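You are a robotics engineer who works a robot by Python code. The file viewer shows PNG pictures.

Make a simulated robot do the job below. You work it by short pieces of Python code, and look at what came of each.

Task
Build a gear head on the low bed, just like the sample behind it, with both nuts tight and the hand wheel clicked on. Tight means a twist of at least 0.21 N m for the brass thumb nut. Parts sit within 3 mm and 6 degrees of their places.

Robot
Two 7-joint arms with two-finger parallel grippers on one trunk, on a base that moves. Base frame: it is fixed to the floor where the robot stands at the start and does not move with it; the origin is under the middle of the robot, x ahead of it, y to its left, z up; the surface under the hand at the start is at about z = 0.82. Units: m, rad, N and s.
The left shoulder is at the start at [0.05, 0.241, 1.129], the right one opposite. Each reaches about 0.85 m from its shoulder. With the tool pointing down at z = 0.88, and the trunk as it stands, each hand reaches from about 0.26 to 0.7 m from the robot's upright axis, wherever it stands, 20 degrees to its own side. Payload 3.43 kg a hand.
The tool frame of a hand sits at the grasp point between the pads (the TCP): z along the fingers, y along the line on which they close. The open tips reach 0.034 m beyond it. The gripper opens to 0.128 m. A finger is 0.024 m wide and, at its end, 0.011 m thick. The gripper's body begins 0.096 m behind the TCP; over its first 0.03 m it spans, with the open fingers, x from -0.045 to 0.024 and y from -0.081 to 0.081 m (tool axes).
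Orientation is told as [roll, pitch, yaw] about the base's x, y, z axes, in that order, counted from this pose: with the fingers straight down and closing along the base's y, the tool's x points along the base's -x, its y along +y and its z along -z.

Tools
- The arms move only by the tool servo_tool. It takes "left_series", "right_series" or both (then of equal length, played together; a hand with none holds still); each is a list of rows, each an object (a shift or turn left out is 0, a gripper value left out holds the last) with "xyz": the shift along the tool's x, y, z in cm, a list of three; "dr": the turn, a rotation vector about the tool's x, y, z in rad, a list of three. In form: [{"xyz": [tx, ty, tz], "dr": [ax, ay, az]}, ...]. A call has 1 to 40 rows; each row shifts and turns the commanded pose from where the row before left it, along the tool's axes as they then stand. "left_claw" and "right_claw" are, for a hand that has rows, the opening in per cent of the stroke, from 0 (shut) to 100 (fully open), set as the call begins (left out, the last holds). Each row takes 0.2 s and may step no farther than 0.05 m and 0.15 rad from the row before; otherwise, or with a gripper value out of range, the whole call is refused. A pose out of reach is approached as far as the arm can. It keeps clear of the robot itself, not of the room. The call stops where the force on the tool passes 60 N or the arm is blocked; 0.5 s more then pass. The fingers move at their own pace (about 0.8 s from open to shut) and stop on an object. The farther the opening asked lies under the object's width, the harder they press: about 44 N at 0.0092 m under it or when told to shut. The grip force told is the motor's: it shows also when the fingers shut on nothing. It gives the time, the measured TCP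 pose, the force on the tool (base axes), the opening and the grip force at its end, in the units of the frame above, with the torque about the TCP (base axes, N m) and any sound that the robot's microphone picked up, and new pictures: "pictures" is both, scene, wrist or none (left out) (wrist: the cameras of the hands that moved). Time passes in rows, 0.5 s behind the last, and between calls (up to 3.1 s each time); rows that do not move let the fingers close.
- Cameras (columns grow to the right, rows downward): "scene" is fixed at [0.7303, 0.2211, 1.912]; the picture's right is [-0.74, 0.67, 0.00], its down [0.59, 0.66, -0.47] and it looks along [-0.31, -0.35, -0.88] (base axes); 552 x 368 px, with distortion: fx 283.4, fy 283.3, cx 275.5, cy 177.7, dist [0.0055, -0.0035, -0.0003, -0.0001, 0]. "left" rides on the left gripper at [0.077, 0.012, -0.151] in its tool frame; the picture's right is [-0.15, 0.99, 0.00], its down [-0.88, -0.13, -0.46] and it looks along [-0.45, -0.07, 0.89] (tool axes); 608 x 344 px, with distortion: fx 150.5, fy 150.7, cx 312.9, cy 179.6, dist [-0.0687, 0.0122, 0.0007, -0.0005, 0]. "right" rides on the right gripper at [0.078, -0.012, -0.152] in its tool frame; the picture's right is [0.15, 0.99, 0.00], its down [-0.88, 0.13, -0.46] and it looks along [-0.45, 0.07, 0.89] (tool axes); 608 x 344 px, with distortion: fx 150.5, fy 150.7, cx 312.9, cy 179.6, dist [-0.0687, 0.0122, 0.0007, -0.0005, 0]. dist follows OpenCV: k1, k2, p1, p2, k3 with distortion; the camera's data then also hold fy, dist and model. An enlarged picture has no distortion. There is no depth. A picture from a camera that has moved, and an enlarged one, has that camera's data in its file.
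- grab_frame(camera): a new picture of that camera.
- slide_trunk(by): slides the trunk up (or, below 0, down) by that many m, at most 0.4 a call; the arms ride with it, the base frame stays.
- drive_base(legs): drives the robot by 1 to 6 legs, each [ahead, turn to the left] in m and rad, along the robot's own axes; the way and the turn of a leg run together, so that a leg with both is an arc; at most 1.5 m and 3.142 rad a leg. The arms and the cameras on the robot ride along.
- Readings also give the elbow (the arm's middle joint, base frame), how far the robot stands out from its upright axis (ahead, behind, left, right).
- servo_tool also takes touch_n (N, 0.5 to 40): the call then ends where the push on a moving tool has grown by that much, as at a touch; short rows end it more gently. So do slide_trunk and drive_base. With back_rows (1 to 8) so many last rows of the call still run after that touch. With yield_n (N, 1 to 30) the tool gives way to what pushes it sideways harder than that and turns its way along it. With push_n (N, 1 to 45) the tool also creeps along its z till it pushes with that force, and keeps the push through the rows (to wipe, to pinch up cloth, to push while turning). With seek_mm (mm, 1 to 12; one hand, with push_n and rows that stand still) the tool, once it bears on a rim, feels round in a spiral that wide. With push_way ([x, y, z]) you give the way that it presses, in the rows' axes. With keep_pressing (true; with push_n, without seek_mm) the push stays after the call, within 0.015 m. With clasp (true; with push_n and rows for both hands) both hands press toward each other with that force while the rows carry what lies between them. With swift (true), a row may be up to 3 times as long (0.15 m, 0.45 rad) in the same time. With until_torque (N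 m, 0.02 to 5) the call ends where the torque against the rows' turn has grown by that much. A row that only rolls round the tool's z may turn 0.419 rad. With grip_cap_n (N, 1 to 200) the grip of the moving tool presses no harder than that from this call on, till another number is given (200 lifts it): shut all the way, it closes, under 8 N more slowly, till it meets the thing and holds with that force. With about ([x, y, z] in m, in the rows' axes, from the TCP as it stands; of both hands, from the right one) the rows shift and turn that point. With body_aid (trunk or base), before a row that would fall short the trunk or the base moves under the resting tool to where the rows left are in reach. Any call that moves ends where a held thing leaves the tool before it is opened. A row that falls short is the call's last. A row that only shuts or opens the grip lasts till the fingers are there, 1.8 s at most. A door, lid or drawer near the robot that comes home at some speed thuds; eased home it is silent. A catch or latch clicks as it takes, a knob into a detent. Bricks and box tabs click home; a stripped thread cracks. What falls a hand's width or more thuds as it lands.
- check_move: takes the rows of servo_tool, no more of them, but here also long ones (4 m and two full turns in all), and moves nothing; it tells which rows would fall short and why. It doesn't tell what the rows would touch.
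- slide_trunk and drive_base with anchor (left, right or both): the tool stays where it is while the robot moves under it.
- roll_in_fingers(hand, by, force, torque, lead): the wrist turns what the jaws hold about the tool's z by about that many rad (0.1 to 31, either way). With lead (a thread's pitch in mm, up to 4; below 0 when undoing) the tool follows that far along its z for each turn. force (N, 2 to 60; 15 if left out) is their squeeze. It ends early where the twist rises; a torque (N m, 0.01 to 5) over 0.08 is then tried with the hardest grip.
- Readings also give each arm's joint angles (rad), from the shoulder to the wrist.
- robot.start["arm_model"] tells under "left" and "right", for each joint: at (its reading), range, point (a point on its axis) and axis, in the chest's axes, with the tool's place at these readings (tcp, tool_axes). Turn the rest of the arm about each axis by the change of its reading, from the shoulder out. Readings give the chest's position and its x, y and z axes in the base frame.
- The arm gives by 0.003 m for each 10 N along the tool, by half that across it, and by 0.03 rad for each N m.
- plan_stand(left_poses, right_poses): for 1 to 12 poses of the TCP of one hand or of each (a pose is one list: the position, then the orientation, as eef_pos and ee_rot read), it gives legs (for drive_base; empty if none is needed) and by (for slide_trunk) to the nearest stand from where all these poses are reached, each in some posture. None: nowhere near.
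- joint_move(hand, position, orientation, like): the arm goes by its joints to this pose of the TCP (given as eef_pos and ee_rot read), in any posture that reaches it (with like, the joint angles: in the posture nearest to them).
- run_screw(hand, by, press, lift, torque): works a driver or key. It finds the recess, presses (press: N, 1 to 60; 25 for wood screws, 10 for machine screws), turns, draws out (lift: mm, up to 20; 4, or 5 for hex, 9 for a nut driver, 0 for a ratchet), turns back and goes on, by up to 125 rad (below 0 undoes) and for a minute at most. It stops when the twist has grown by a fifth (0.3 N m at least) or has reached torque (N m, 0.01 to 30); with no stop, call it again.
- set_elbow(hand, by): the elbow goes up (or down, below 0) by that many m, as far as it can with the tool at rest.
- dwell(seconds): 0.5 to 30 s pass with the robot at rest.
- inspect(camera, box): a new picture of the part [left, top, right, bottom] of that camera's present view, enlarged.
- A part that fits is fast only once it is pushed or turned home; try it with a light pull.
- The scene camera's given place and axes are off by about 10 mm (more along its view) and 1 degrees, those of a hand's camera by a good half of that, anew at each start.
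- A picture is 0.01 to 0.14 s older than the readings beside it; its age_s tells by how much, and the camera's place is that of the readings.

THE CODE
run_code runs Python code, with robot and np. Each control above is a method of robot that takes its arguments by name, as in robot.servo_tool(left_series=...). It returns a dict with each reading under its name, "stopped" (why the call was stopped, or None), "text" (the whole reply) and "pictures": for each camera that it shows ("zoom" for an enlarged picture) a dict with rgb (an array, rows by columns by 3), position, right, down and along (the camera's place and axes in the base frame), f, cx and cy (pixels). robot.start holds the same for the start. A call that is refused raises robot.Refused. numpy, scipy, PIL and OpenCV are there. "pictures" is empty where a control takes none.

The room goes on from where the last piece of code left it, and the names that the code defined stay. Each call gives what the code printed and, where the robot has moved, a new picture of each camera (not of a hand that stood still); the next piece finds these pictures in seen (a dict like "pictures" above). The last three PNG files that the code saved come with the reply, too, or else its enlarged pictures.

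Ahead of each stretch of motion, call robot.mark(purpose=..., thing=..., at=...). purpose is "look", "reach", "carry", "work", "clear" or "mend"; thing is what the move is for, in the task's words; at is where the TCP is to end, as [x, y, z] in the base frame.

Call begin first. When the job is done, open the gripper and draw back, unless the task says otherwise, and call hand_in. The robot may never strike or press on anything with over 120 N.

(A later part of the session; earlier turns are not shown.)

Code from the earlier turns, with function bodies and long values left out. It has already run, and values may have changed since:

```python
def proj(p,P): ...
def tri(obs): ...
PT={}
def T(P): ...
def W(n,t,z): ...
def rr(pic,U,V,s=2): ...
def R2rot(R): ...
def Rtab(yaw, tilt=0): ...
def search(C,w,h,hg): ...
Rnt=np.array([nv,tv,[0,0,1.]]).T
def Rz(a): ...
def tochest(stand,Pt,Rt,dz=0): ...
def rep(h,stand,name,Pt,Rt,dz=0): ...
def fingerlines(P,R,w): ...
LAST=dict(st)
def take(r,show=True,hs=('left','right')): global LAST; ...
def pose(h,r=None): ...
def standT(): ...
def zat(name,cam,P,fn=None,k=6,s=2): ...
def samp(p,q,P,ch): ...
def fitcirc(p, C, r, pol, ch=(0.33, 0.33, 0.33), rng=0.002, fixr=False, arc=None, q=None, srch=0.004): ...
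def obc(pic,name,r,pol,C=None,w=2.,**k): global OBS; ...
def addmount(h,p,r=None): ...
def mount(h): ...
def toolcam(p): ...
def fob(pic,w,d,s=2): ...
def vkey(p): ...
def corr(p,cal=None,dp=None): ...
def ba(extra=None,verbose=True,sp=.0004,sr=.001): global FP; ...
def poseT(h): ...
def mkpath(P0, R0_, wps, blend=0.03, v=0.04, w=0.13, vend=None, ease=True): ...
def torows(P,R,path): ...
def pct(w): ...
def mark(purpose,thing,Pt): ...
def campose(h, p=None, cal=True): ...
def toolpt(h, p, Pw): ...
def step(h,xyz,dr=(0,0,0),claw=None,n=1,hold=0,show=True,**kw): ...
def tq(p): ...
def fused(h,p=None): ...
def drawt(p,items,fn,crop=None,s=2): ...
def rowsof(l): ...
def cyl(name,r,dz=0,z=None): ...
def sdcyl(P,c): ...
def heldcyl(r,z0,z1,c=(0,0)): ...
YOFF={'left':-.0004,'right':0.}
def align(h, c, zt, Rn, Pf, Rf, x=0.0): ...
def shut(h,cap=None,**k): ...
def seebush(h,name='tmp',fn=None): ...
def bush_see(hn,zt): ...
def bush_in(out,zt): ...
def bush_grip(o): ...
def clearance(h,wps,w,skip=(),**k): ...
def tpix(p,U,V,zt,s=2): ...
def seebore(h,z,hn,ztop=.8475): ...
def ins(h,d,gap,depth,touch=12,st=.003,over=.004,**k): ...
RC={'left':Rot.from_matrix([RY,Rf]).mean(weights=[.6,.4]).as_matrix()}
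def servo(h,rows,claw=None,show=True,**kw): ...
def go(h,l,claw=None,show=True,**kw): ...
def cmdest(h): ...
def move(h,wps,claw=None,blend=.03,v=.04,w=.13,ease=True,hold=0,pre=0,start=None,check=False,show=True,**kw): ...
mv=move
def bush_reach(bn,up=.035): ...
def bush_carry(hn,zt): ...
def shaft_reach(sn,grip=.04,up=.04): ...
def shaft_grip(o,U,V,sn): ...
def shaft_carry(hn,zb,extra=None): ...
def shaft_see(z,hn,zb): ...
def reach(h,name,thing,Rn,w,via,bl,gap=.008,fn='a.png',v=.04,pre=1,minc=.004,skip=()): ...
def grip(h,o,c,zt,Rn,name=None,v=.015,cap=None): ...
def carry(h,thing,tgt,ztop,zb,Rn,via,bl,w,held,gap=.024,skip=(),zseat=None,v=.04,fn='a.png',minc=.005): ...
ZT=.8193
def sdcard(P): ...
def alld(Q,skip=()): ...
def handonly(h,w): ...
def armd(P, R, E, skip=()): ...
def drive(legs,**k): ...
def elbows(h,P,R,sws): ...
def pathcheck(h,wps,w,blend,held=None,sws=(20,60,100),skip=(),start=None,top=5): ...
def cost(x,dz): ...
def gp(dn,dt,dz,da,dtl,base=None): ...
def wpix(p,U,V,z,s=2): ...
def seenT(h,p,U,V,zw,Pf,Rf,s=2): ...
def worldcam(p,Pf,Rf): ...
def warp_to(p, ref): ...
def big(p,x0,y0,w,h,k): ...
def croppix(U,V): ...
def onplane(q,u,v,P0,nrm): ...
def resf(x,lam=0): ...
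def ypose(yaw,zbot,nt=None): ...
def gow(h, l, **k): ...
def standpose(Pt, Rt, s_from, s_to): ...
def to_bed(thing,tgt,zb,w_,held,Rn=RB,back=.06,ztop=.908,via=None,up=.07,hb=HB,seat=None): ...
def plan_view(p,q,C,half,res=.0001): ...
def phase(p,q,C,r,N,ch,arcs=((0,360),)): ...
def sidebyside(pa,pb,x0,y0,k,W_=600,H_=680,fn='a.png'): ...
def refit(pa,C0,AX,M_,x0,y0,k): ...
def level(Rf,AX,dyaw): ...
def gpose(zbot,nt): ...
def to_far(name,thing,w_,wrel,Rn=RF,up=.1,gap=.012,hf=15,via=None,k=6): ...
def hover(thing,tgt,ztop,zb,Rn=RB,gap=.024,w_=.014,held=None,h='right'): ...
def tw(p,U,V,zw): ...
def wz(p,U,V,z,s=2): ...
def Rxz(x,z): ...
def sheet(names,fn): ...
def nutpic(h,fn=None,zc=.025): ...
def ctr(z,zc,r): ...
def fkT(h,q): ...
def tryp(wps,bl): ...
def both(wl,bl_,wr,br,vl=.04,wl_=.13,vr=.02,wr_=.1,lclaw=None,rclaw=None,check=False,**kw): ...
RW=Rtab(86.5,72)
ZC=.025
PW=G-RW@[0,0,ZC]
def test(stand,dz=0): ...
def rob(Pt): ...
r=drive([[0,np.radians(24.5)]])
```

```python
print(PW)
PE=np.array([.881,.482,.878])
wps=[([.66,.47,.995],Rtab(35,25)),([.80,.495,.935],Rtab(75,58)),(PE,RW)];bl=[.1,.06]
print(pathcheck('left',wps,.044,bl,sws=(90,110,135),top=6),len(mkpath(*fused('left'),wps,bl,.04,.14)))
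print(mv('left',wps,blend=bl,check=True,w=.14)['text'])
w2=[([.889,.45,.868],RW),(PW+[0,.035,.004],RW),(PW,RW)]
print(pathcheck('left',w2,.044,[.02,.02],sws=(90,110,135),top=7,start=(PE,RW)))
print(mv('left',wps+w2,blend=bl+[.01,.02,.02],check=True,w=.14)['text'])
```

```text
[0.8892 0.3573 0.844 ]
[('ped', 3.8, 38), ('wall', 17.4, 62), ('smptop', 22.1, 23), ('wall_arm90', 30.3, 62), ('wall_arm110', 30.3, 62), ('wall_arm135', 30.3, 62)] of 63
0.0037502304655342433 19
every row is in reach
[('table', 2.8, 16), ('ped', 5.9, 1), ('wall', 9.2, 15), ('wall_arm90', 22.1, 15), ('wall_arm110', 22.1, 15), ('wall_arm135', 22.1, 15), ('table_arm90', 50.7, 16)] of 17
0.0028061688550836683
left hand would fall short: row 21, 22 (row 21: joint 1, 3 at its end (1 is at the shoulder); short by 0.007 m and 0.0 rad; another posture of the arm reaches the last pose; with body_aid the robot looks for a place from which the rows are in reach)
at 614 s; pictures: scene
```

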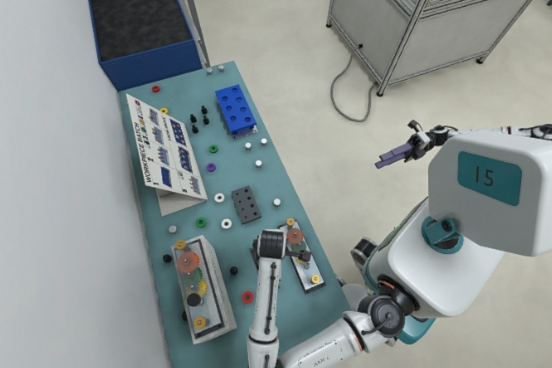

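```python
PE=np.array([.885,.485,.878])
cands=[([([.60,.41,.97],Rtab(30,55)),([.76,.50,.92],Rtab(75,72)),(PE,RW)],[.06,.06]),
([([.58,.38,.96],Rtab(25,65)),([.72,.49,.90],Rtab(70,74)),([.84,.495,.885],RW),(PE,RW)],[.05,.06,.02]),
([([.60,.42,.95],Rtab(45,50)),([.72,.49,.89],Rtab(80,68)),([.84,.495,.88],RW),(PE,RW)],[.06,.06,.02]),
([([.62,.44,.93],Rtab(30,30)),([.72,.49,.885],Rtab(75,62)),([.84,.495,.88],RW),(PE,RW)],[.06,.06,.02])]
for wps,bl in cands:
    pathcheck('left',wps,.044,bl,sws=(90,110,135),top=4);print(len(mkpath(*fused('left'),wps,bl,.04,.14)))
    print(mv('left',wps+w2,blend=bl+[.01,.02,.02],check=True,w=.14)['text'][:260])
for P_ in(PE,PW):
    for e in elbows('left',P_,RW,(80,95,110,125,140)):
        if e[1][5]<0: print(e[0],np.round(e[1],2),np.round(e[3],2))
```

```text
[('ped', -3.8, 35), ('smpbed', 3.7, 34), ('smpplate', 4.8, 32), ('wall', 13.4, 72)] of 73
21
left hand would fall short: row 23 (row 23: joint 1, 3 at its end (1 is at the shoulder); short by 0.006 m and 0.0 rad; another posture of the arm reaches the last pose; with body_aid the robot looks for a place from which the rows are in reach)
[('smptop_arm90', -26.1, 27), ('smptop_arm110', -26.1, 27), ('ped', -15.1, 37), ('smpbed', -1.7, 38)] of 79
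22
left hand would fall short: row 25 (row 25: joint 1, 3 at its end (1 is at the shoulder); short by 0.013 m and 0.0 rad; another posture of the arm reaches the last pose; with body_aid the robot looks for a place from which the rows are in reach)
[('ped', 5.1, 52), ('wall', 13.4, 74), ('wall_arm90', 26.3, 74), ('wall_arm110', 26.3, 74)] of 75
22
left hand would fall short: row 25 (row 25: joint 1, 3 at its end (1 is at the shoulder); short by 0.013 m and 0.0 rad; another posture of the arm reaches the last pose; with body_aid the robot looks for a place from which the rows are in reach)
[('ped', 3.3, 28), ('wall', 13.4, 70), ('smpbed', 15.6, 27), ('smpplate', 23.0, 26)] of 71
21
left hand would fall short: row 23 (row 23: joint 1, 3 at its end (1 is at the shoulder); short by 0.007 m and 0.0 rad; another posture of the arm reaches the last pose; with body_aid the robot looks for a place from which the rows are in reach)
95 [-0.74  1.14  0.75  0.79  2.65 -1.44  1.35] [0.61 0.73 1.03]
95 [ 2.4   2.   -2.39  0.79  2.65 -1.44  1.35] [0.61 0.73 1.03]
110 [-0.58  1.07  0.85  0.79  2.4  -1.5   1.44] [0.6  0.72 1.  ]
110 [ 2.56  2.07 -2.29  0.79  2.4  -1.5   1.44] [0.6  0.72 1.  ]
125 [-0.43  1.01  0.96  0.79  2.15 -1.57  1.5 ] [0.6  0.7  0.98]
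125 [ 2.71  2.13 -2.18  0.79  2.15 -1.57  1.5 ] [0.6  0.7  0.98]
140 [-0.28  0.96  1.08  0.79  1.92 -1.66  1.55] [0.6  0.69 0.96]
140 [ 2.86  2.19 -2.06  0.79  1.92 -1.66  1.55] [0.6  0.69 0.96]
95 [-0.26  1.18  0.2   0.84  2.68 -1.17  1.37] [0.63 0.67 1.01]
110 [-0.19  1.08  0.38  0.84  2.41 -1.23  1.46] [0.62 0.67 0.99]
125 [-0.1   0.99  0.54  0.84  2.15 -1.32  1.54] [0.61 0.65 0.96]
140 [ 0.    0.9   0.7   0.84  1.9  -1.41  1.58] [0.61 0.63 0.94]
at 614 s; pictures: scene
```

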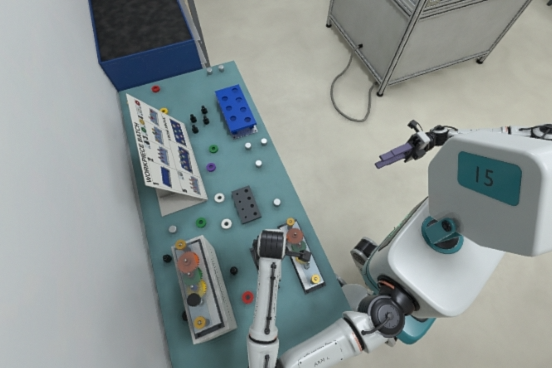

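```python
cands=[([([.585,.335,.895],Rtab(0,5)),([.66,.50,.885],Rtab(60,45)),([.84,.505,.88],Rtab(84,70)),(PE,RW)],[.06,.08,.025]),
([([.60,.35,.90],Rtab(5,10)),([.68,.51,.89],Rtab(62,48)),([.84,.505,.88],Rtab(84,70)),(PE,RW)],[.08,.08,.025]),
([([.60,.37,.91],Rtab(15,15)),([.68,.51,.89],Rtab(62,48)),([.84,.505,.88],Rtab(84,70)),(PE,RW)],[.08,.08,.025])]
for wps,bl in cands:
    pathcheck('left',wps,.044,bl,sws=(90,110,135),top=4);print(len(mkpath(*fused('left'),wps,bl,.04,.14)))
    print(mv('left',wps+w2,blend=bl+[.01,.02,.02],check=True,w=.14)['text'][:260])
```

```text
[('ped', 8.0, 32), ('wall', 13.4, 73), ('smpbed', 21.8, 32), ('wall_arm90', 26.3, 73)] of 74
20
left hand would fall short: row 22, 23 (row 22: joint 1, 3 at its end (1 is at the shoulder); short by 0.005 m and 0.0 rad; another posture of the arm reaches the last pose; with body_aid the robot looks for a place from which the rows are in reach)
[('ped', -1.4, 29), ('smpbed', 9.3, 28), ('wall', 13.4, 69), ('smpplate', 18.2, 28)] of 70
19
left hand would fall short: row 22, 23 (row 22: joint 1, 3 at its end (1 is at the shoulder); short by 0.005 m and 0.0 rad; another posture of the arm reaches the last pose; with body_aid the robot looks for a place from which the rows are in reach)
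[('ped', 1.9, 28), ('smpbed', 12.8, 27), ('wall', 13.4, 67), ('smpplate', 22.2, 26)] of 68
20
left hand would fall short: row 22, 23 (row 22: joint 1, 3 at its end (1 is at the shoulder); short by 0.005 m and 0.0 rad; another posture of the arm reaches the last pose; with body_aid the robot looks for a place from which the rows are in reach)
at 614 s; pictures: scene
```

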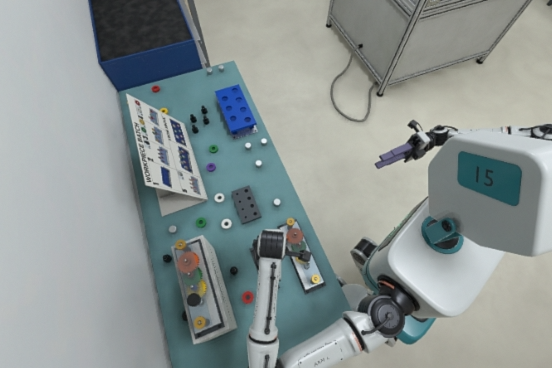

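```python
q0=np.array(LAST['left_joint angles']);H=handonly('left',.044)
def simj(q1,show=False):
    best={};Pa=fkT('left',q0)[0];Pb=fkT('left',q1)[0];dev=0;zmin=9
    for s in np.linspace(0,1,41):
        P_,R_,pts=fkT('left',q0+(q1-q0)*s);d=alld(P_+H@R_.T);d.update({k+'_arm':v for k,v in armd(P_,R_,pts[3]).items()})
        for k,v in d.items(): best[k]=min(best.get(k,9),v)
        u=(Pb-Pa)/np.linalg.norm(Pb-Pa);dev=max(dev,np.linalg.norm(np.cross(P_-Pa,u)));zmin=min(zmin,P_[2])
        if show and round(s*40)%5==0: print(np.round(P_,3),np.round(R_[:,2],2),np.round(pts[3],2))
    return [(k,round(float(v)*1000)) for k,v in sorted(best.items(),key=lambda a:a[1])[:3]],round(dev,3),round(min(Pa[2],Pb[2])-zmin,3)
for P_,R_ in[([.70,.53,.96],Rtab(70,60)),([.66,.52,.98],Rtab(60,50)),([.76,.54,.95],Rtab(80,68)),([.80,.54,.93],Rtab(84,70)),([.62,.50,.99],Rtab(55,45))]:
    for e in elbows('left',np.array(P_),R_,(115,130)):
        if e[1][5]<0 and e[1][1]<1.57: print(P_,e[0],np.round(e[1],2),simj(e[1]))
```

```text
[0.7, 0.53, 0.96] 115 [-1.05  0.69  1.45  1.68  2.25 -1.66  1.8 ] ([('smptop_arm', -23), ('ped', -19), ('smpplate_arm', -13)], np.float64(0.062), np.float64(0.023))
[0.7, 0.53, 0.96] 130 [-0.81  0.67  1.47  1.68  2.09 -1.83  1.92] ([('smptop_arm', -26), ('ped', -16), ('smpplate', -9)], np.float64(0.048), np.float64(0.01))
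[0.66, 0.52, 0.98] 115 [-1.12  0.74  1.54  1.84  2.21 -1.75  1.89] ([('smptop_arm', -1), ('ped', 1), ('smpbed', 14)], np.float64(0.064), np.float64(0.028))
[0.66, 0.52, 0.98] 130 [-0.84  0.74  1.52  1.84  2.08 -1.93  2.01] ([('smptop_arm', 0), ('ped', 7), ('smpbed', 14)], np.float64(0.037), np.float64(0.013))
[0.76, 0.54, 0.95] 115 [-0.99  0.72  1.38  1.46  2.31 -1.58  1.73] ([('smptop_arm', -46), ('ped', -42), ('smpplate_arm', -29)], np.float64(0.074), np.float64(0.02))
[0.76, 0.54, 0.95] 130 [-0.77  0.7   1.43  1.46  2.12 -1.72  1.83] ([('smptop_arm', -51), ('ped', -33), ('smpwheel_arm', -23)], np.float64(0.07), np.float64(0.008))
[0.8, 0.54, 0.93] 115 [-0.92  0.79  1.3   1.29  2.31 -1.55  1.66] ([('smptop_arm', -61), ('ped', -51), ('smpwheel_arm', -37)], np.float64(0.089), np.float64(0.014))
[0.8, 0.54, 0.93] 130 [-0.72  0.75  1.37  1.29  2.1  -1.68  1.75] ([('smptop_arm', -61), ('ped', -46), ('smpwheel_arm', -36)], np.float64(0.09), np.float64(0.004))
[0.62, 0.5, 0.99] 115 [-1.14  0.76  1.59  2.02  2.2  -1.75  1.99] ([('smptop_arm', 26), ('ped', 36), ('S1', 40)], np.float64(0.079), np.float64(0.025))
[0.62, 0.5, 0.99] 130 [-0.84  0.76  1.53  2.02  2.1  -1.94  2.12] ([('smptop_arm', 33), ('ped', 42), ('smpbed', 50)], np.float64(0.056), np.float64(0.011))
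at 614 s; pictures: none, as the robot has not moved
```

```python
def wr_(Wp,yaw,tl): R=Rtab(yaw,tl);return (np.array(Wp)+R[:,2]*.236,R)
tail=[([.72,.505,.90],Rtab(74,70)),([.84,.505,.882],Rtab(84,72)),(PE,RW)]
cands=[([wr_([.62,.40,1.08],35,62),wr_([.70,.60,1.0],60,70)]+tail,[.05,.06,.05,.025]),
([wr_([.63,.38,1.07],35,70),wr_([.70,.60,1.0],60,70)]+tail,[.05,.06,.05,.025]),
([wr_([.63,.36,1.07],40,72),wr_([.70,.60,1.0],60,70)]+tail,[.03,.06,.05,.025]),
([wr_([.62,.44,1.09],35,58),wr_([.70,.62,1.0],60,70)]+tail,[.05,.06,.05,.025])]
for wps,bl in cands:
    print(np.round(wps[0][0],3),np.round(wps[1][0],3));pathcheck('left',wps,.044,bl,sws=(90,110,135),top=4);print(len(mkpath(*fused('left'),wps,bl,.04,.14)))
    print(mv('left',wps+w2,blend=bl+[.01,.02,.02],check=True,w=.14)['text'][:260])
```

```text
[0.449 0.28  0.969] [0.589 0.408 0.919]
[('S1', 13.1, 41), ('wall', 13.4, 99), ('ped', 17.4, 76), ('cover2', 18.0, 45)] of 100
25
left hand would fall short: row 29 (row 29: joint 1, 3 at its end (1 is at the shoulder); short by 0.013 m and 0.0 rad; another posture of the arm reaches the last pose; with body_aid the robot looks for a place from which the rows are in reach)
[0.448 0.253 0.989] [0.589 0.408 0.919]
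[('wall', 13.4, 104), ('ped', 17.5, 81), ('wall_arm90', 26.3, 104), ('wall_arm110', 26.3, 104)] of 105
27
left hand would fall short: row 30 (row 30: joint 1, 3 at its end (1 is at the shoulder); short by 0.013 m and 0.0 rad; another posture of the arm reaches the last pose; with body_aid the robot looks for a place from which the rows are in reach)
[0.458 0.216 0.997] [0.589 0.408 0.919]
[('wall', 13.4, 110), ('ped', 17.4, 87), ('wall_arm90', 26.3, 110), ('wall_arm110', 26.3, 110)] of 111
28
left hand would fall short: row 31 (row 31: joint 1, 3 at its end (1 is at the shoulder); short by 0.012 m and 0.0 rad; another posture of the arm reaches the last pose; with body_aid the robot looks for a place from which the rows are in reach)
[0.456 0.325 0.965] [0.589 0.428 0.919]
[('S1', 9.6, 36), ('wall', 13.4, 94), ('cover2', 16.3, 42), ('ped', 18.7, 94)] of 95
24
left hand would fall short: row 28 (row 28: joint 1, 3 at its end (1 is at the shoulder); short by 0.013 m and 0.0 rad; another posture of the arm reaches the last pose; with body_aid the robot looks for a place from which the rows are in reach)
at 614 s; pictures: scene
```

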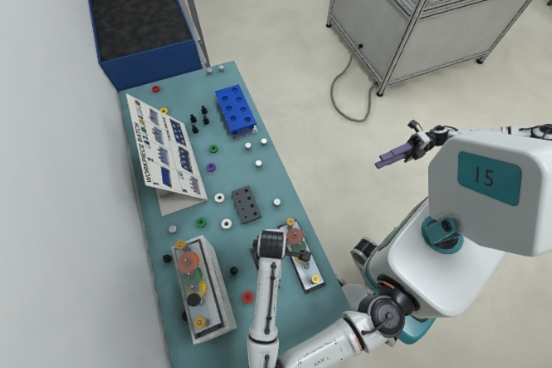

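```python
wps=[([.595,.325,.925],Rtab(5,10))]
assert pathcheck('left',wps,.044,[],sws=(90,110,135),top=4)>.015
mark('reach','hand wheel',PW)
r=mv('left',wps,v=.04,claw=pct(.044),grip_cap_n=14)
r=take(robot.set_elbow(hand='left',by=-.11),hs=('left',));RC['left']=fused('left')[1]
cands=[([([.63,.43,.925],Rtab(40,35)),([.72,.515,.90],Rtab(72,62)),([.84,.505,.882],Rtab(84,72)),(PE,RW)],[.05,.06,.025]),
([([.60,.40,.925],Rtab(35,45)),([.70,.51,.90],Rtab(70,68)),([.84,.505,.882],Rtab(84,72)),(PE,RW)],[.05,.06,.025])]
for wps,bl in cands:
    pathcheck('left',wps,.044,bl,sws=(110,135),top=4);print(len(mkpath(*fused('left'),wps,bl,.04,.14)))
    print(mv('left',wps+w2,blend=bl+[.01,.02,.02],check=True,w=.14)['text'][:260])
```

```text
[('restbars', 57.9, 12), ('rest', 67.4, 12), ('table', 70.1, 12), ('ped', 81.0, 12)] of 13
t=616.1 stopped=None base=[0.2976, 0.4293, -1.538] chest=[0.2939, 0.4278, 1.1257]
 left: T=[0.5945 0.3263 0.9246] rpy=[0.23 9.97 4.83] w=0.0444 g=0.0 F=[0.2, -0.8, -0.1] M=[0.03, -0.03, 0.0] q=[ 1.44  1.49 -1.32  2.06  1.79 -1.64  1.84] elb=[0.669 0.626 1.124]
  > left joints allow a turn about the tool's z of: [4.712, -1.047]
  > stops so far: 1
  rows 6 err mm [-1.3  1.3 -0.1] deg [ 0.22  0.04 -0.16]
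t=618.3 stopped=None base=[0.2976, 0.4293, -1.538] chest=[0.2932, 0.427, 1.1262]
 left: T=[0.5934 0.3259 0.9246] rpy=[0.06 9.97 4.77] w=0.0444 g=0.1 F=[-0.2, 0.1, -0.5] M=[-0.04, -0.03, -0.01] q=[ 0.41  1.2  -0.09  2.06  1.6  -1.98  1.88] elb=[0.656 0.598 1.027]
  > stops so far: 1
[('ped', -1.5, 18), ('smpbed', 8.9, 17), ('wall', 13.4, 57), ('smpplate', 15.5, 15)] of 58
17
every row is in reach
[('ped', -4.9, 20), ('smpbed', 4.9, 20), ('smptop_arm110', 13.3, 12), ('wall', 13.4, 61)] of 62
18
every row is in reach
at 618 s; pictures: scene, left
```

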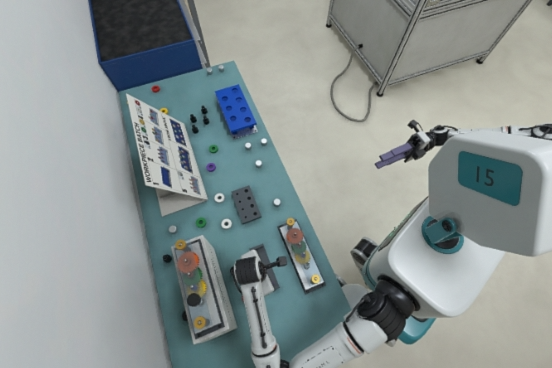

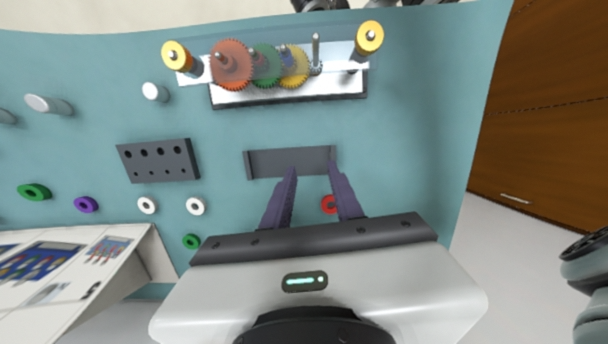

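```python
zsh=zat('shaft_l','left',W(.4417,.3,.91),'b.png',k=3.5);addmount('left',zsh)
wps,bl=([([.60,.43,.925],Rtab(38,33)),([.70,.525,.90],Rtab(72,60)),([.84,.51,.882],Rtab(84,72)),(PE,RW)],[.05,.06,.025])
c_=pathcheck('left',wps,.044,bl,sws=(110,135),top=4)
t_=mv('left',wps+w2,blend=bl+[.01,.02,.02],check=True,w=.14)['text'];print(t_[:200])
assert c_>.012 and 'every' in t_
r=mv('left',wps,blend=bl,v=.035,w=.13)
zg=zat('gap_w','left',W(.90,.39,.83),'a.png',k=3);addmount('left',zg)
zg2=zat('gap_w2','left',PT['wheel'],'c.png',k=6)
Pf,Rf=fused('left',zg)
```

```text
[('wall', 13.4, 60), ('ped', 18.7, 60), ('wall_arm110', 26.3, 60), ('wall_arm135', 26.3, 60)] of 61
every row is in reach
t=622.5 stopped=None base=[0.2976, 0.4293, -1.538] chest=[0.294, 0.4274, 1.1254]
 left: T=[0.8864 0.4843 0.8795] rpy=[ 0.17 72.02 86.71] w=0.0444 g=0.1 F=[-0.5, 0.0, 0.2] M=[0.02, -0.03, -0.01] q=[-0.29  0.99  1.04  0.74  1.97 -1.66  1.52] elb=[0.602 0.685 0.973]
  > left joints allow a turn about the tool's z of: [4.538, -1.571]
  > stops so far: 1
  rows 19 err mm [ 0.6 -1.   1.4] deg [-0.    0.06 -0.01]
at 623 s; pictures: scene, left, b.png, a.png, c.png
```

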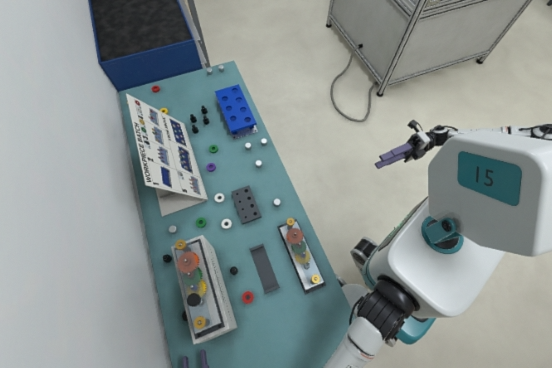

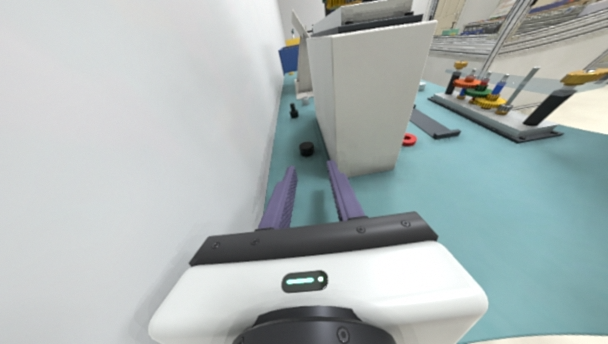

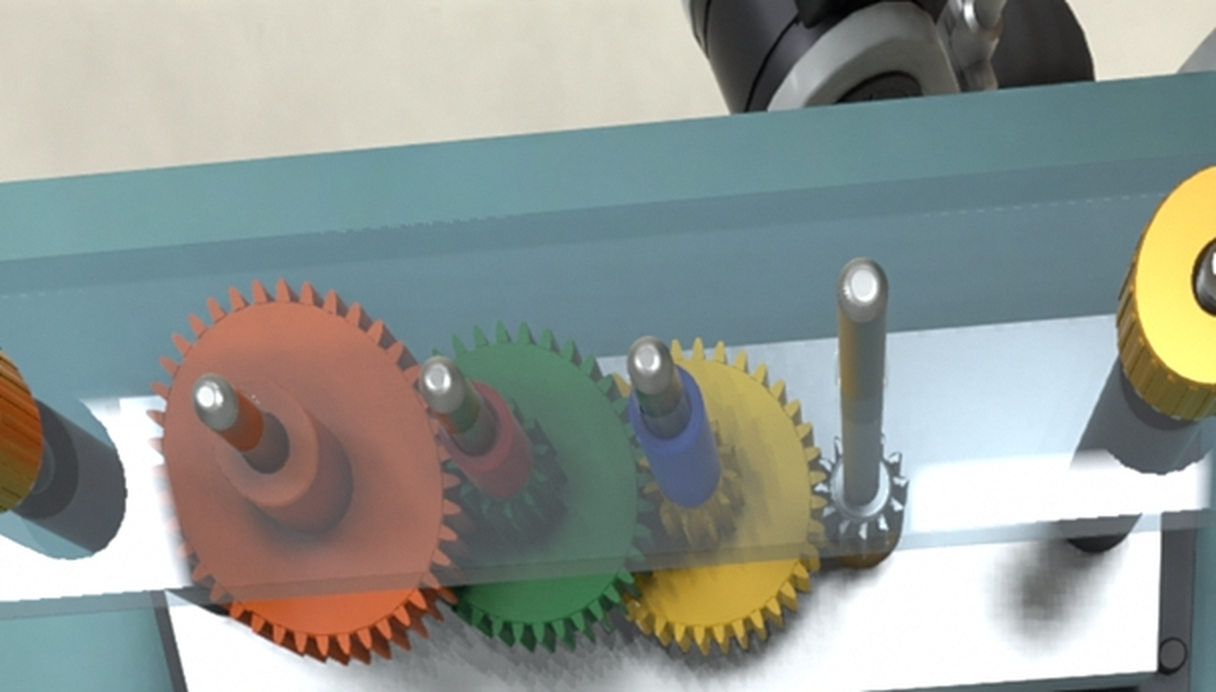

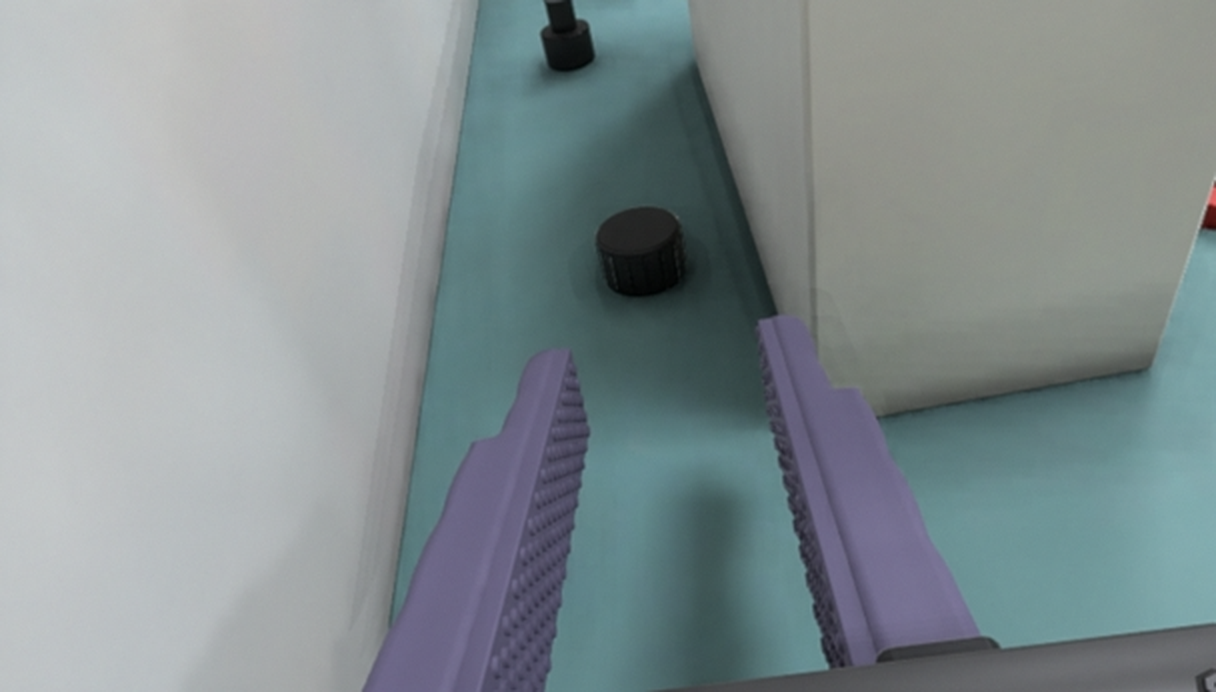

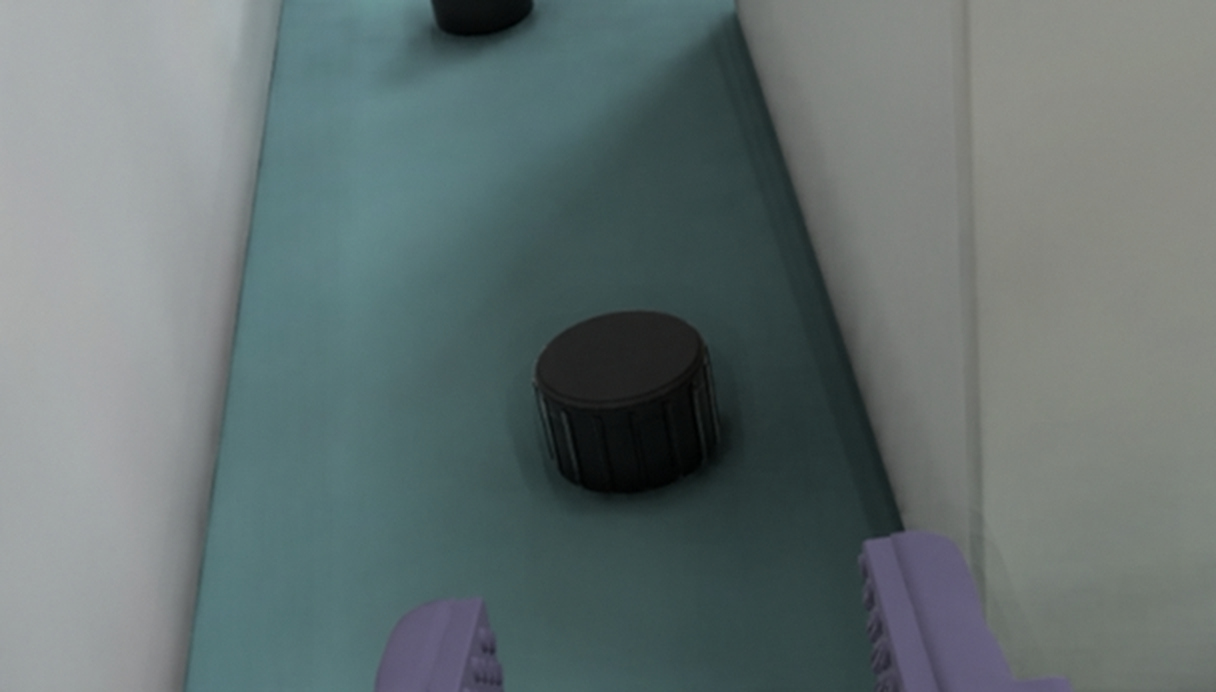

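```python
sT=lambda p,U,V,zz:seenT('left',p,U,V,zz,Pf,Rf)
print('shaft tip',wz(zsh,862,284,.922),'idler',wz(zsh,647,357,.908),wz(zsh,210,397,.908))
for zz in(.839,.840,.841): print('wheel top',sT(zg2,621,357,zz),np.linalg.norm(sT(zg2,535,372,zz)-sT(zg2,707,343,zz)))
print('tri',T(tri([rr('y1w',643,358),rr('y2w',618,328),rr('gap_w2',621,357)])))
print('wheel foot near',sT(zg2,630,491,ZT))
print('ped back',sT(zg2,903,530,ZT),sT(zg2,737,12,ZT),'ped end',sT(zg,880,416,ZT),sT(zg,1151,369,ZT))
print('table back',sT(zg,392,620,ZT),sT(zg,440,275,ZT),sT(zg,480,0,ZT))
print(Pf)
```

```text
shaft tip [0.4418 0.34   0.922 ] idler [0.4415 0.304  0.908 ] [0.4418 0.2288 0.908 ]
wheel top [0.8864 0.3344 0.839 ] 0.03173655387164063
wheel top [0.8864 0.336  0.84  ] 0.03155235856072682
wheel top [0.8864 0.3376 0.841 ] 0.03136816324981313
tri [0.8869 0.3344 0.839 ]
wheel foot near [0.8893 0.348  0.8193]
ped back [0.8434 0.3736 0.8193] [0.8422 0.1466 0.8193] ped end [0.8234 0.4304 0.8193] [0.7405 0.4313 0.8193]
table back [0.9703 0.473  0.8193] [0.97   0.3086 0.8193] [ 0.9682 -0.0141  0.8193]
[0.8856 0.484  0.8794]
at 623 s; pictures: none, as the robot has not moved
```

```python
WH=np.array([.8868,.3337,.839]);G=np.array([WH[0],WH[1],ZT+.0168]);PW=G-RW@[0,0,ZC]
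w2=[([.889,.45,.866],RW),(PW+[.001,.042,.007],RW)]
print(pathcheck('left',w2+[(PW,RW)],.0405,[.02,.01],sws=(110,135),top=5))
r=mv('left',w2,blend=[.02],v=.018,claw=pct(.0405))
zg2=zat('gap_w3','left',Rnt@WH,'a.png',k=5);addmount('left',zg2);Pf,Rf=fused('left',zg2)
ht=Rf.T@(WH-Pf);print(Pf,ht,(proj(tq(zg2),ht)+.5)*2-.5)
```

```text
[('table', 2.6, 16), ('ped', 7.1, 16), ('wall', 9.2, 10), ('wall_arm110', 22.1, 9), ('wall_arm135', 22.1, 9)] of 17
0.0026061688550836903
t=624.7 stopped=None base=[0.2976, 0.4293, -1.538] chest=[0.2939, 0.4275, 1.1254]
 left: T=[0.8887 0.4009 0.8477] rpy=[ 0.34 72.08 87.22] w=0.0415 g=0.1 F=[0.2, 0.2, 0.3] M=[0.01, -0.01, 0.0] q=[-0.09  0.92  0.83  0.8   1.9  -1.5   1.55] elb=[0.602 0.646 0.949]
  > left joints allow a turn about the tool's z of: [4.538, -1.571]
  > stops so far: 1
  rows 7 err mm [-1.1  1.5 -2. ] deg [-0.07  0.11  0.35]
[0.8882 0.4009 0.8488] [ 0.0113 -0.0023  0.0669] [611.0776 345.062 ]
at 625 s; pictures: scene, left, a.png
```

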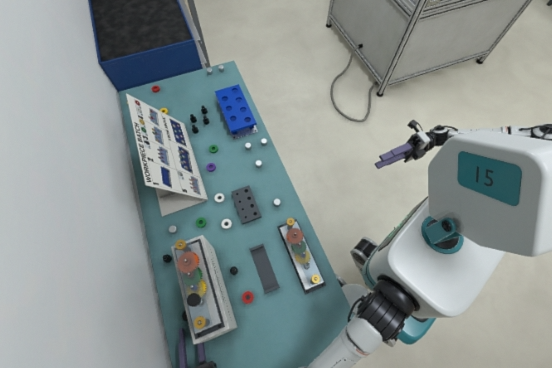

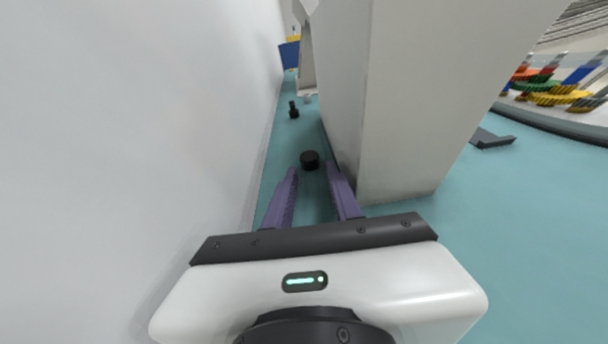

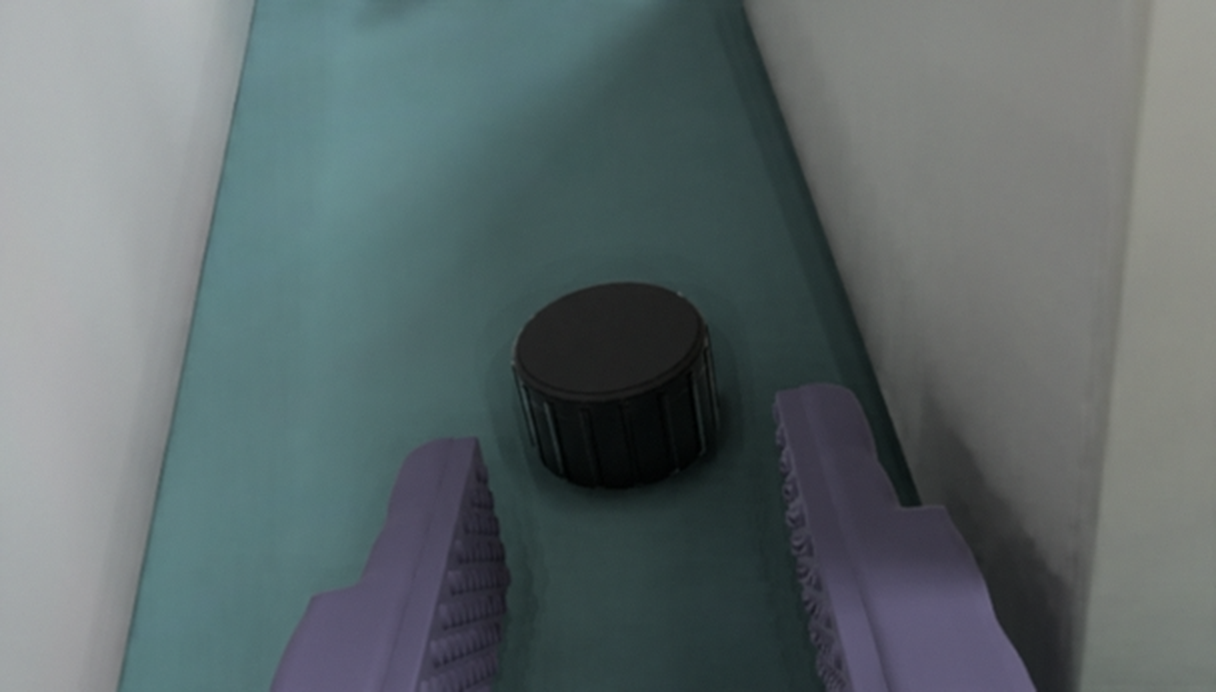

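```python
wt=seenT('left',zg2,611,340,.839,Pf,Rf);print(wt)
ZC=.0225;G=np.array([wt[0],(wt[1]+WH[1])/2,ZT+.018]);PW=G-RW@[0,YOFF['left'],ZC]
c_=pathcheck('left',[(PW,RW)],.0415,[],sws=(110,135),top=5,skip=('table',));assert c_>.005
r=move('left',[(PW,RW)],start=(Pf,RC['left']),v=.01,touch_n=4)
zg2=zat('gap_w4','left',Rnt@WH,'a.png',k=6);addmount('left',zg2);Pf,Rf=fused('left',zg2)
ht=Rf.T@(wt-Pf);print(Pf,ht,(proj(tq(zg2),ht)+.5)*2-.5)
if r['stopped'] is None and abs(ht[1])<.002:
    r=shut('left',14)
    if r['left_grasp_force']<10: r=shut('left')
    zg3=zat('gap_w5','left',Rnt@WH,'b.png',k=6);Pg,Rg=fused('left',zg3);print(Pg)
```

```text
[0.8867 0.3323 0.839 ]
[('ped', 6.3, 5), ('wall', 10.5, 5), ('wall_arm110', 23.4, 5), ('wall_arm135', 23.4, 5), ('smpbed', 63.1, 5)] of 6
t=627.4 stopped=None base=[0.2976, 0.4293, -1.538] chest=[0.2939, 0.4275, 1.1254]
 left: T=[0.8892 0.3519 0.8443] rpy=[ 0.52 71.96 87.22] w=0.0444 g=0.1 F=[0.1, -0.1, 0.1] M=[0.02, -0.02, 0.01] q=[ 0.04  0.9   0.71  0.82  1.86 -1.43  1.59] elb=[0.608 0.626 0.944]
  > left joints allow a turn about the tool's z of: [4.538, -1.396]
  > stops so far: 1
  rows 7 err mm [ 0.9 -2.9  1. ] deg [-0.04  0.19  0.24]
[0.8888 0.3514 0.8452] [0.     0.001  0.0202] [608.6643 331.0492]
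t=628.7 stopped=None base=[0.2976, 0.4293, -1.538] chest=[0.2939, 0.4274, 1.1254]
 left: T=[0.8896 0.3519 0.8443] rpy=[ 0.63 72.02 86.71] w=0.0313 g=12.8 F=[-0.2, -0.1, 0.9] M=[-0.02, 0.0, -0.02] q=[ 0.05  0.91  0.7   0.8   1.86 -1.44  1.58] elb=[0.607 0.621 0.945]
  > left_mean force: [0.21, 0.0, -0.11]
  > right_mean force: [-0.15, -0.1, 0.03]
  > left joints allow a turn about the tool's z of: [4.538, -1.396]
  > stops so far: 1
[0.8892 0.3524 0.8447]
at 629 s; pictures: scene, left, a.png, b.png
```

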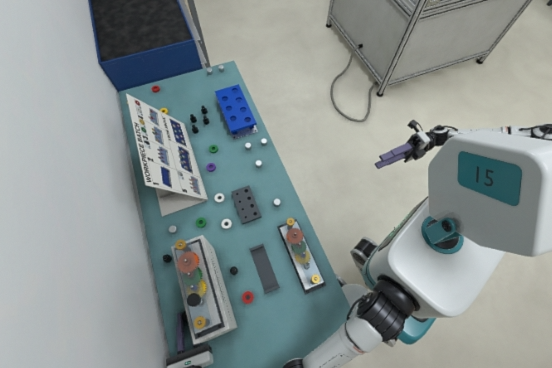

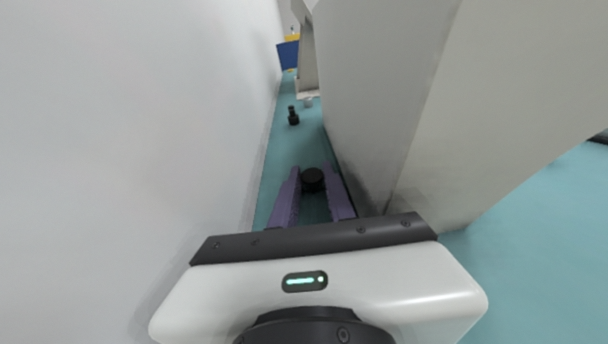

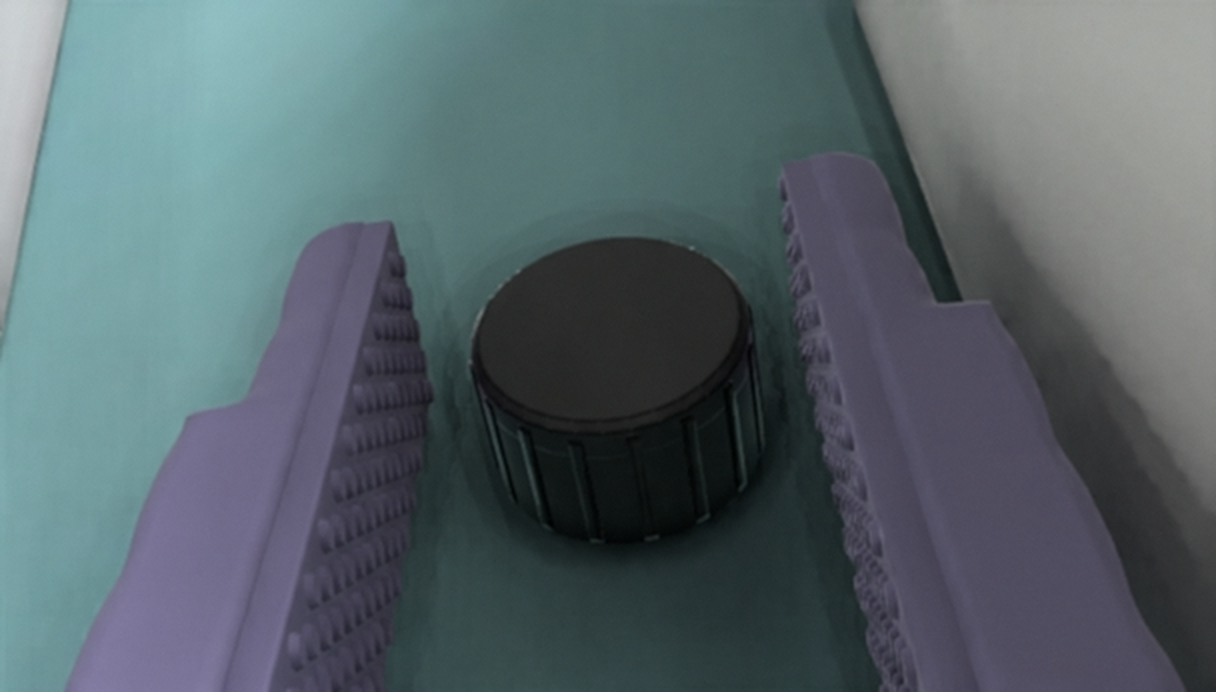

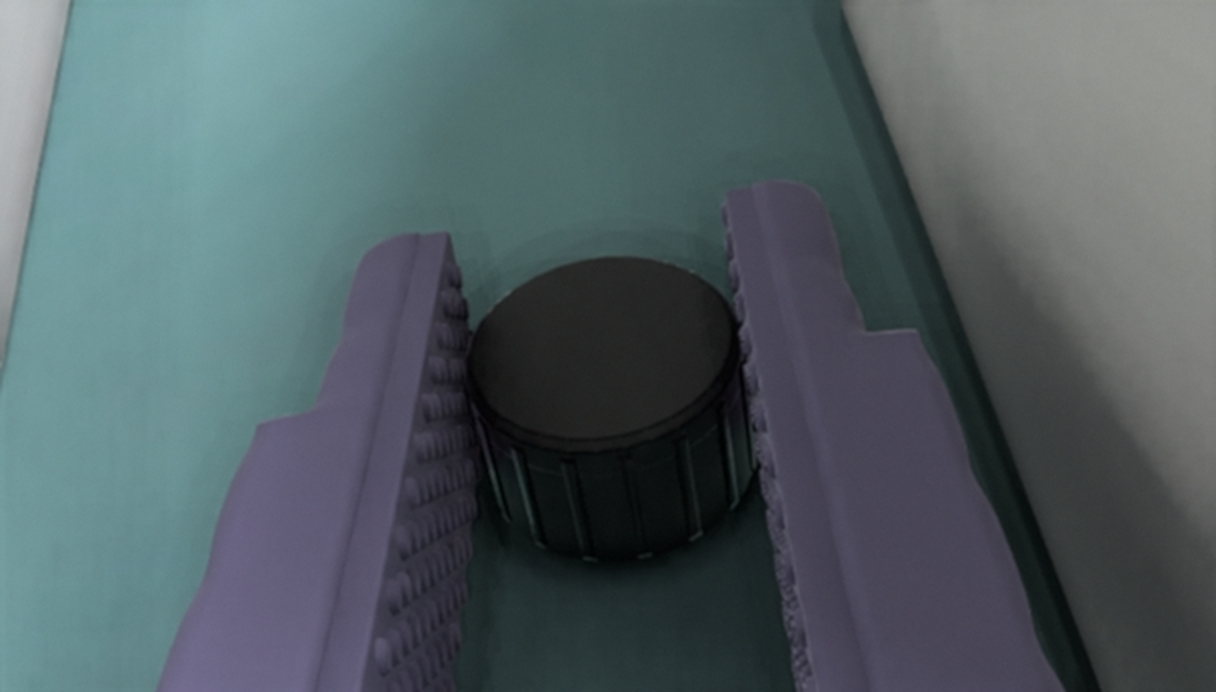

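```python
wt=seenT('left',zg3,603,347,.839,Pg,Rg);WT=Rg.T@(wt-Pg);WAX=Rg.T@[0,0,1.];WB=WT-WAX*(.839-ZT);print(wt,WT,WAX,WB)
def wheelpic(fn=None,k=6):
    P,R=poseT('left');z=zat('wh','left',Rnt@(P+R@(WT-WAX*.012)),fn,k=k);addmount('left',z);return z
def wheelov(z,fn,extra=[]): drawt(z,[(WT,.0152,WAX),(WB,.016,WAX)]+extra,fn)
u1=np.cross(WAX,[0,1,0]);u1/=np.linalg.norm(u1);u2=np.cross(WAX,u1)
heldW=np.array([WB+WAX*h_+.0165*(np.cos(a_)*u1+np.sin(a_)*u2) for h_ in(0,.01,.02) for a_ in np.linspace(0,6.28,16)])
def wpose(yaw,zbot,nt):
    R=Rz(np.radians(yaw-86.7))@Rg;return np.r_[nt,zbot]-R@WB,R
S1=np.array([.4417,.3398])
Rg_=RC['left']
out_=[(Pg+[0,.006,.008],Rg_),([.8885,.43,.862],Rg_),([.884,.485,.872],Rg_)]
print(pathcheck('left',out_,.032,[.004,.02],held=heldW,sws=(110,135),skip=('table',)))
mark('carry','hand wheel',wpose(28,.909,S1)[0])
r=mv('left',out_,blend=[.004,.02],v=.015)
z=wheelpic();wheelov(z,'a.png')
car=[([.83,.515,.885],wpose(83,0,S1)[1]),([.68,.53,.93],wpose(66,0,S1)[1]),([.53,.42,.985],wpose(40,0,S1)[1]),wpose(28,.922+.04,S1),wpose(28,.922+.022,S1)];blc=[.03,.07,.06,.012]
print(pathcheck('left',car,.032,blc,held=heldW,sws=(100,135),top=7),len(mkpath(*fused('left'),car,blc,.025,.1)))
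print(mv('left',car+[wpose(28,.905,S1)],blend=blc+[.005],check=True,v=.025,w=.1)['text'])
```

```text
[0.8875 0.3334 0.839 ] [0.0004 0.0004 0.0199] [ 0.951   0.0026 -0.3093] [-0.0183  0.0004  0.026 ]
[('wall', 9.0, 0), ('ped', 10.6, 0), ('wall_arm110', 21.6, 0), ('wall_arm135', 21.6, 0), ('smpbed', 63.9, 0)] of 18
0.008964143110876677
t=631.2 stopped=None base=[0.2976, 0.4293, -1.538] chest=[0.294, 0.4275, 1.1249]
 left: T=[0.8836 0.4873 0.8711] rpy=[ 0.52 72.02 86.71] w=0.0313 g=12.8 F=[-0.4, -0.5, -0.6] M=[0.0, -0.03, 0.02] q=[-0.3   0.98  1.04  0.73  1.96 -1.66  1.51] elb=[0.599 0.686 0.968]
  > left joints allow a turn about the tool's z of: [4.538, -1.571]
  > stops so far: 1
  rows 11 err mm [-0.8  1.8 -0.5] deg [ 0.01  0.05 -0.22]
[('wall', 20.2, 0), ('ped', 23.2, 0), ('S1', 24.7, 65), ('table', 28.5, 0), ('wall_arm100', 31.9, 0), ('wall_arm135', 31.9, 0), ('nutL', 35.5, 65)] of 66
0.02021729687582119 23
every row is in reach
at 631 s; pictures: scene, left, a.png
```

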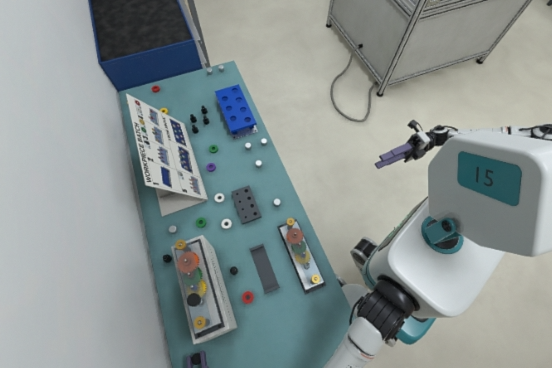

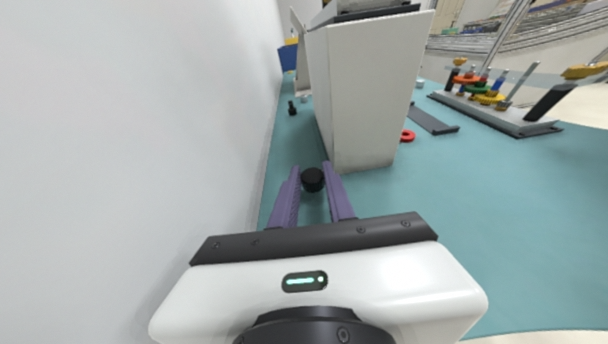

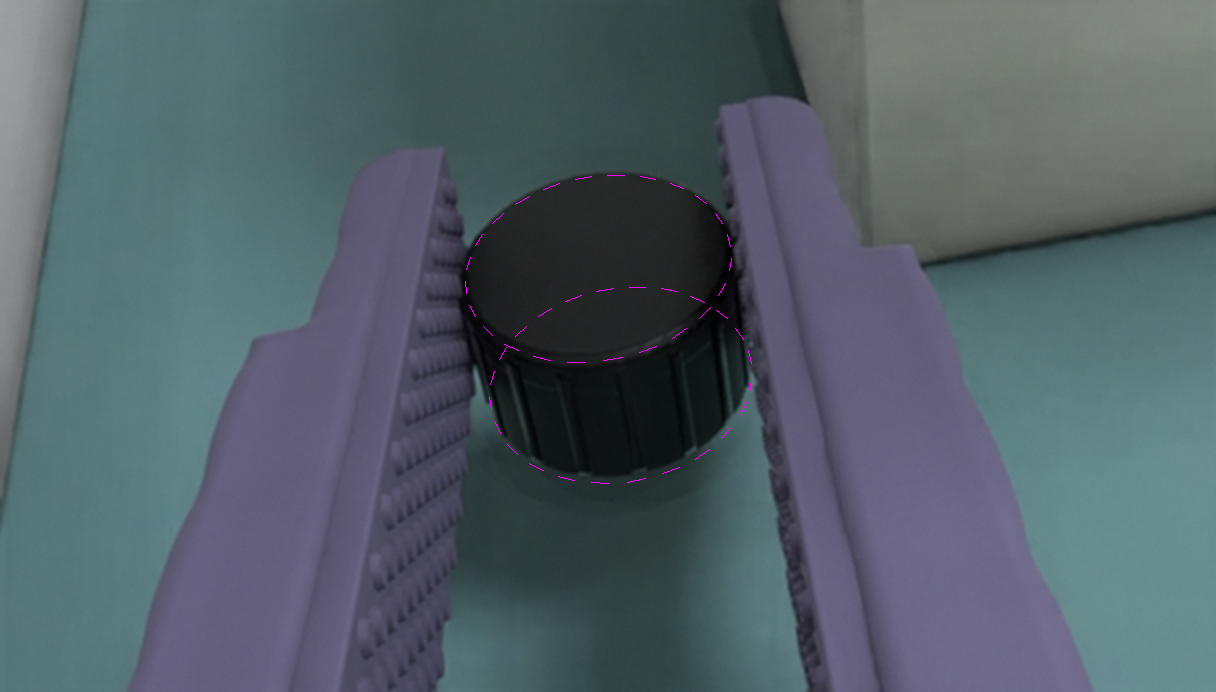

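```python
r=mv('left',car,blend=blc,v=.025,w=.1)
P,R=poseT('left');z=zat('wh','left',Rnt@(P+R@(WT-WAX*.028)),None,k=5);addmount('left',z);Pf,Rf=fused('left',z)
ht=Rf.T@(np.r_[S1,.922]-Pf);print('pred tip',ht,(proj(tq(z),ht)+.5)*2-.5,'axis',Rf@WAX,'bottom',Pf+Rf@WB)
wheelov(z,'a.png')
zsc=zat('wh_s','scene',W(.4417,.34,.94),'b.png',k=8)
zr=zat('wh_r','right',W(.4417,.34,.93),'c.png',k=12)
```

```text
t=636.2 stopped=None base=[0.2976, 0.4293, -1.538] chest=[0.294, 0.4274, 1.1251]
 left: T=[0.46   0.3469 0.9697] rpy=[ 0.69 71.79 28.44] w=0.0313 g=12.7 F=[0.1, 0.0, -0.5] M=[-0.02, 0.01, -0.03] q=[-0.57  0.89  0.7   2.18  2.3  -1.48  1.94] elb=[0.563 0.726 0.955]
  > left joints allow a turn about the tool's z of: [5.236, -1.396]
  > stops so far: 1
  rows 23 err mm [ 0.8 -1.3  0.1] deg [ 0.16 -0.12  0.28]
pred tip [-0.0392  0.0019  0.0331] [630.3714 396.4987] axis [-0.0021 -0.0028  1.    ] bottom [0.4426 0.3385 0.9441]
at 636 s; pictures: scene, left, a.png, b.png, c.png
```

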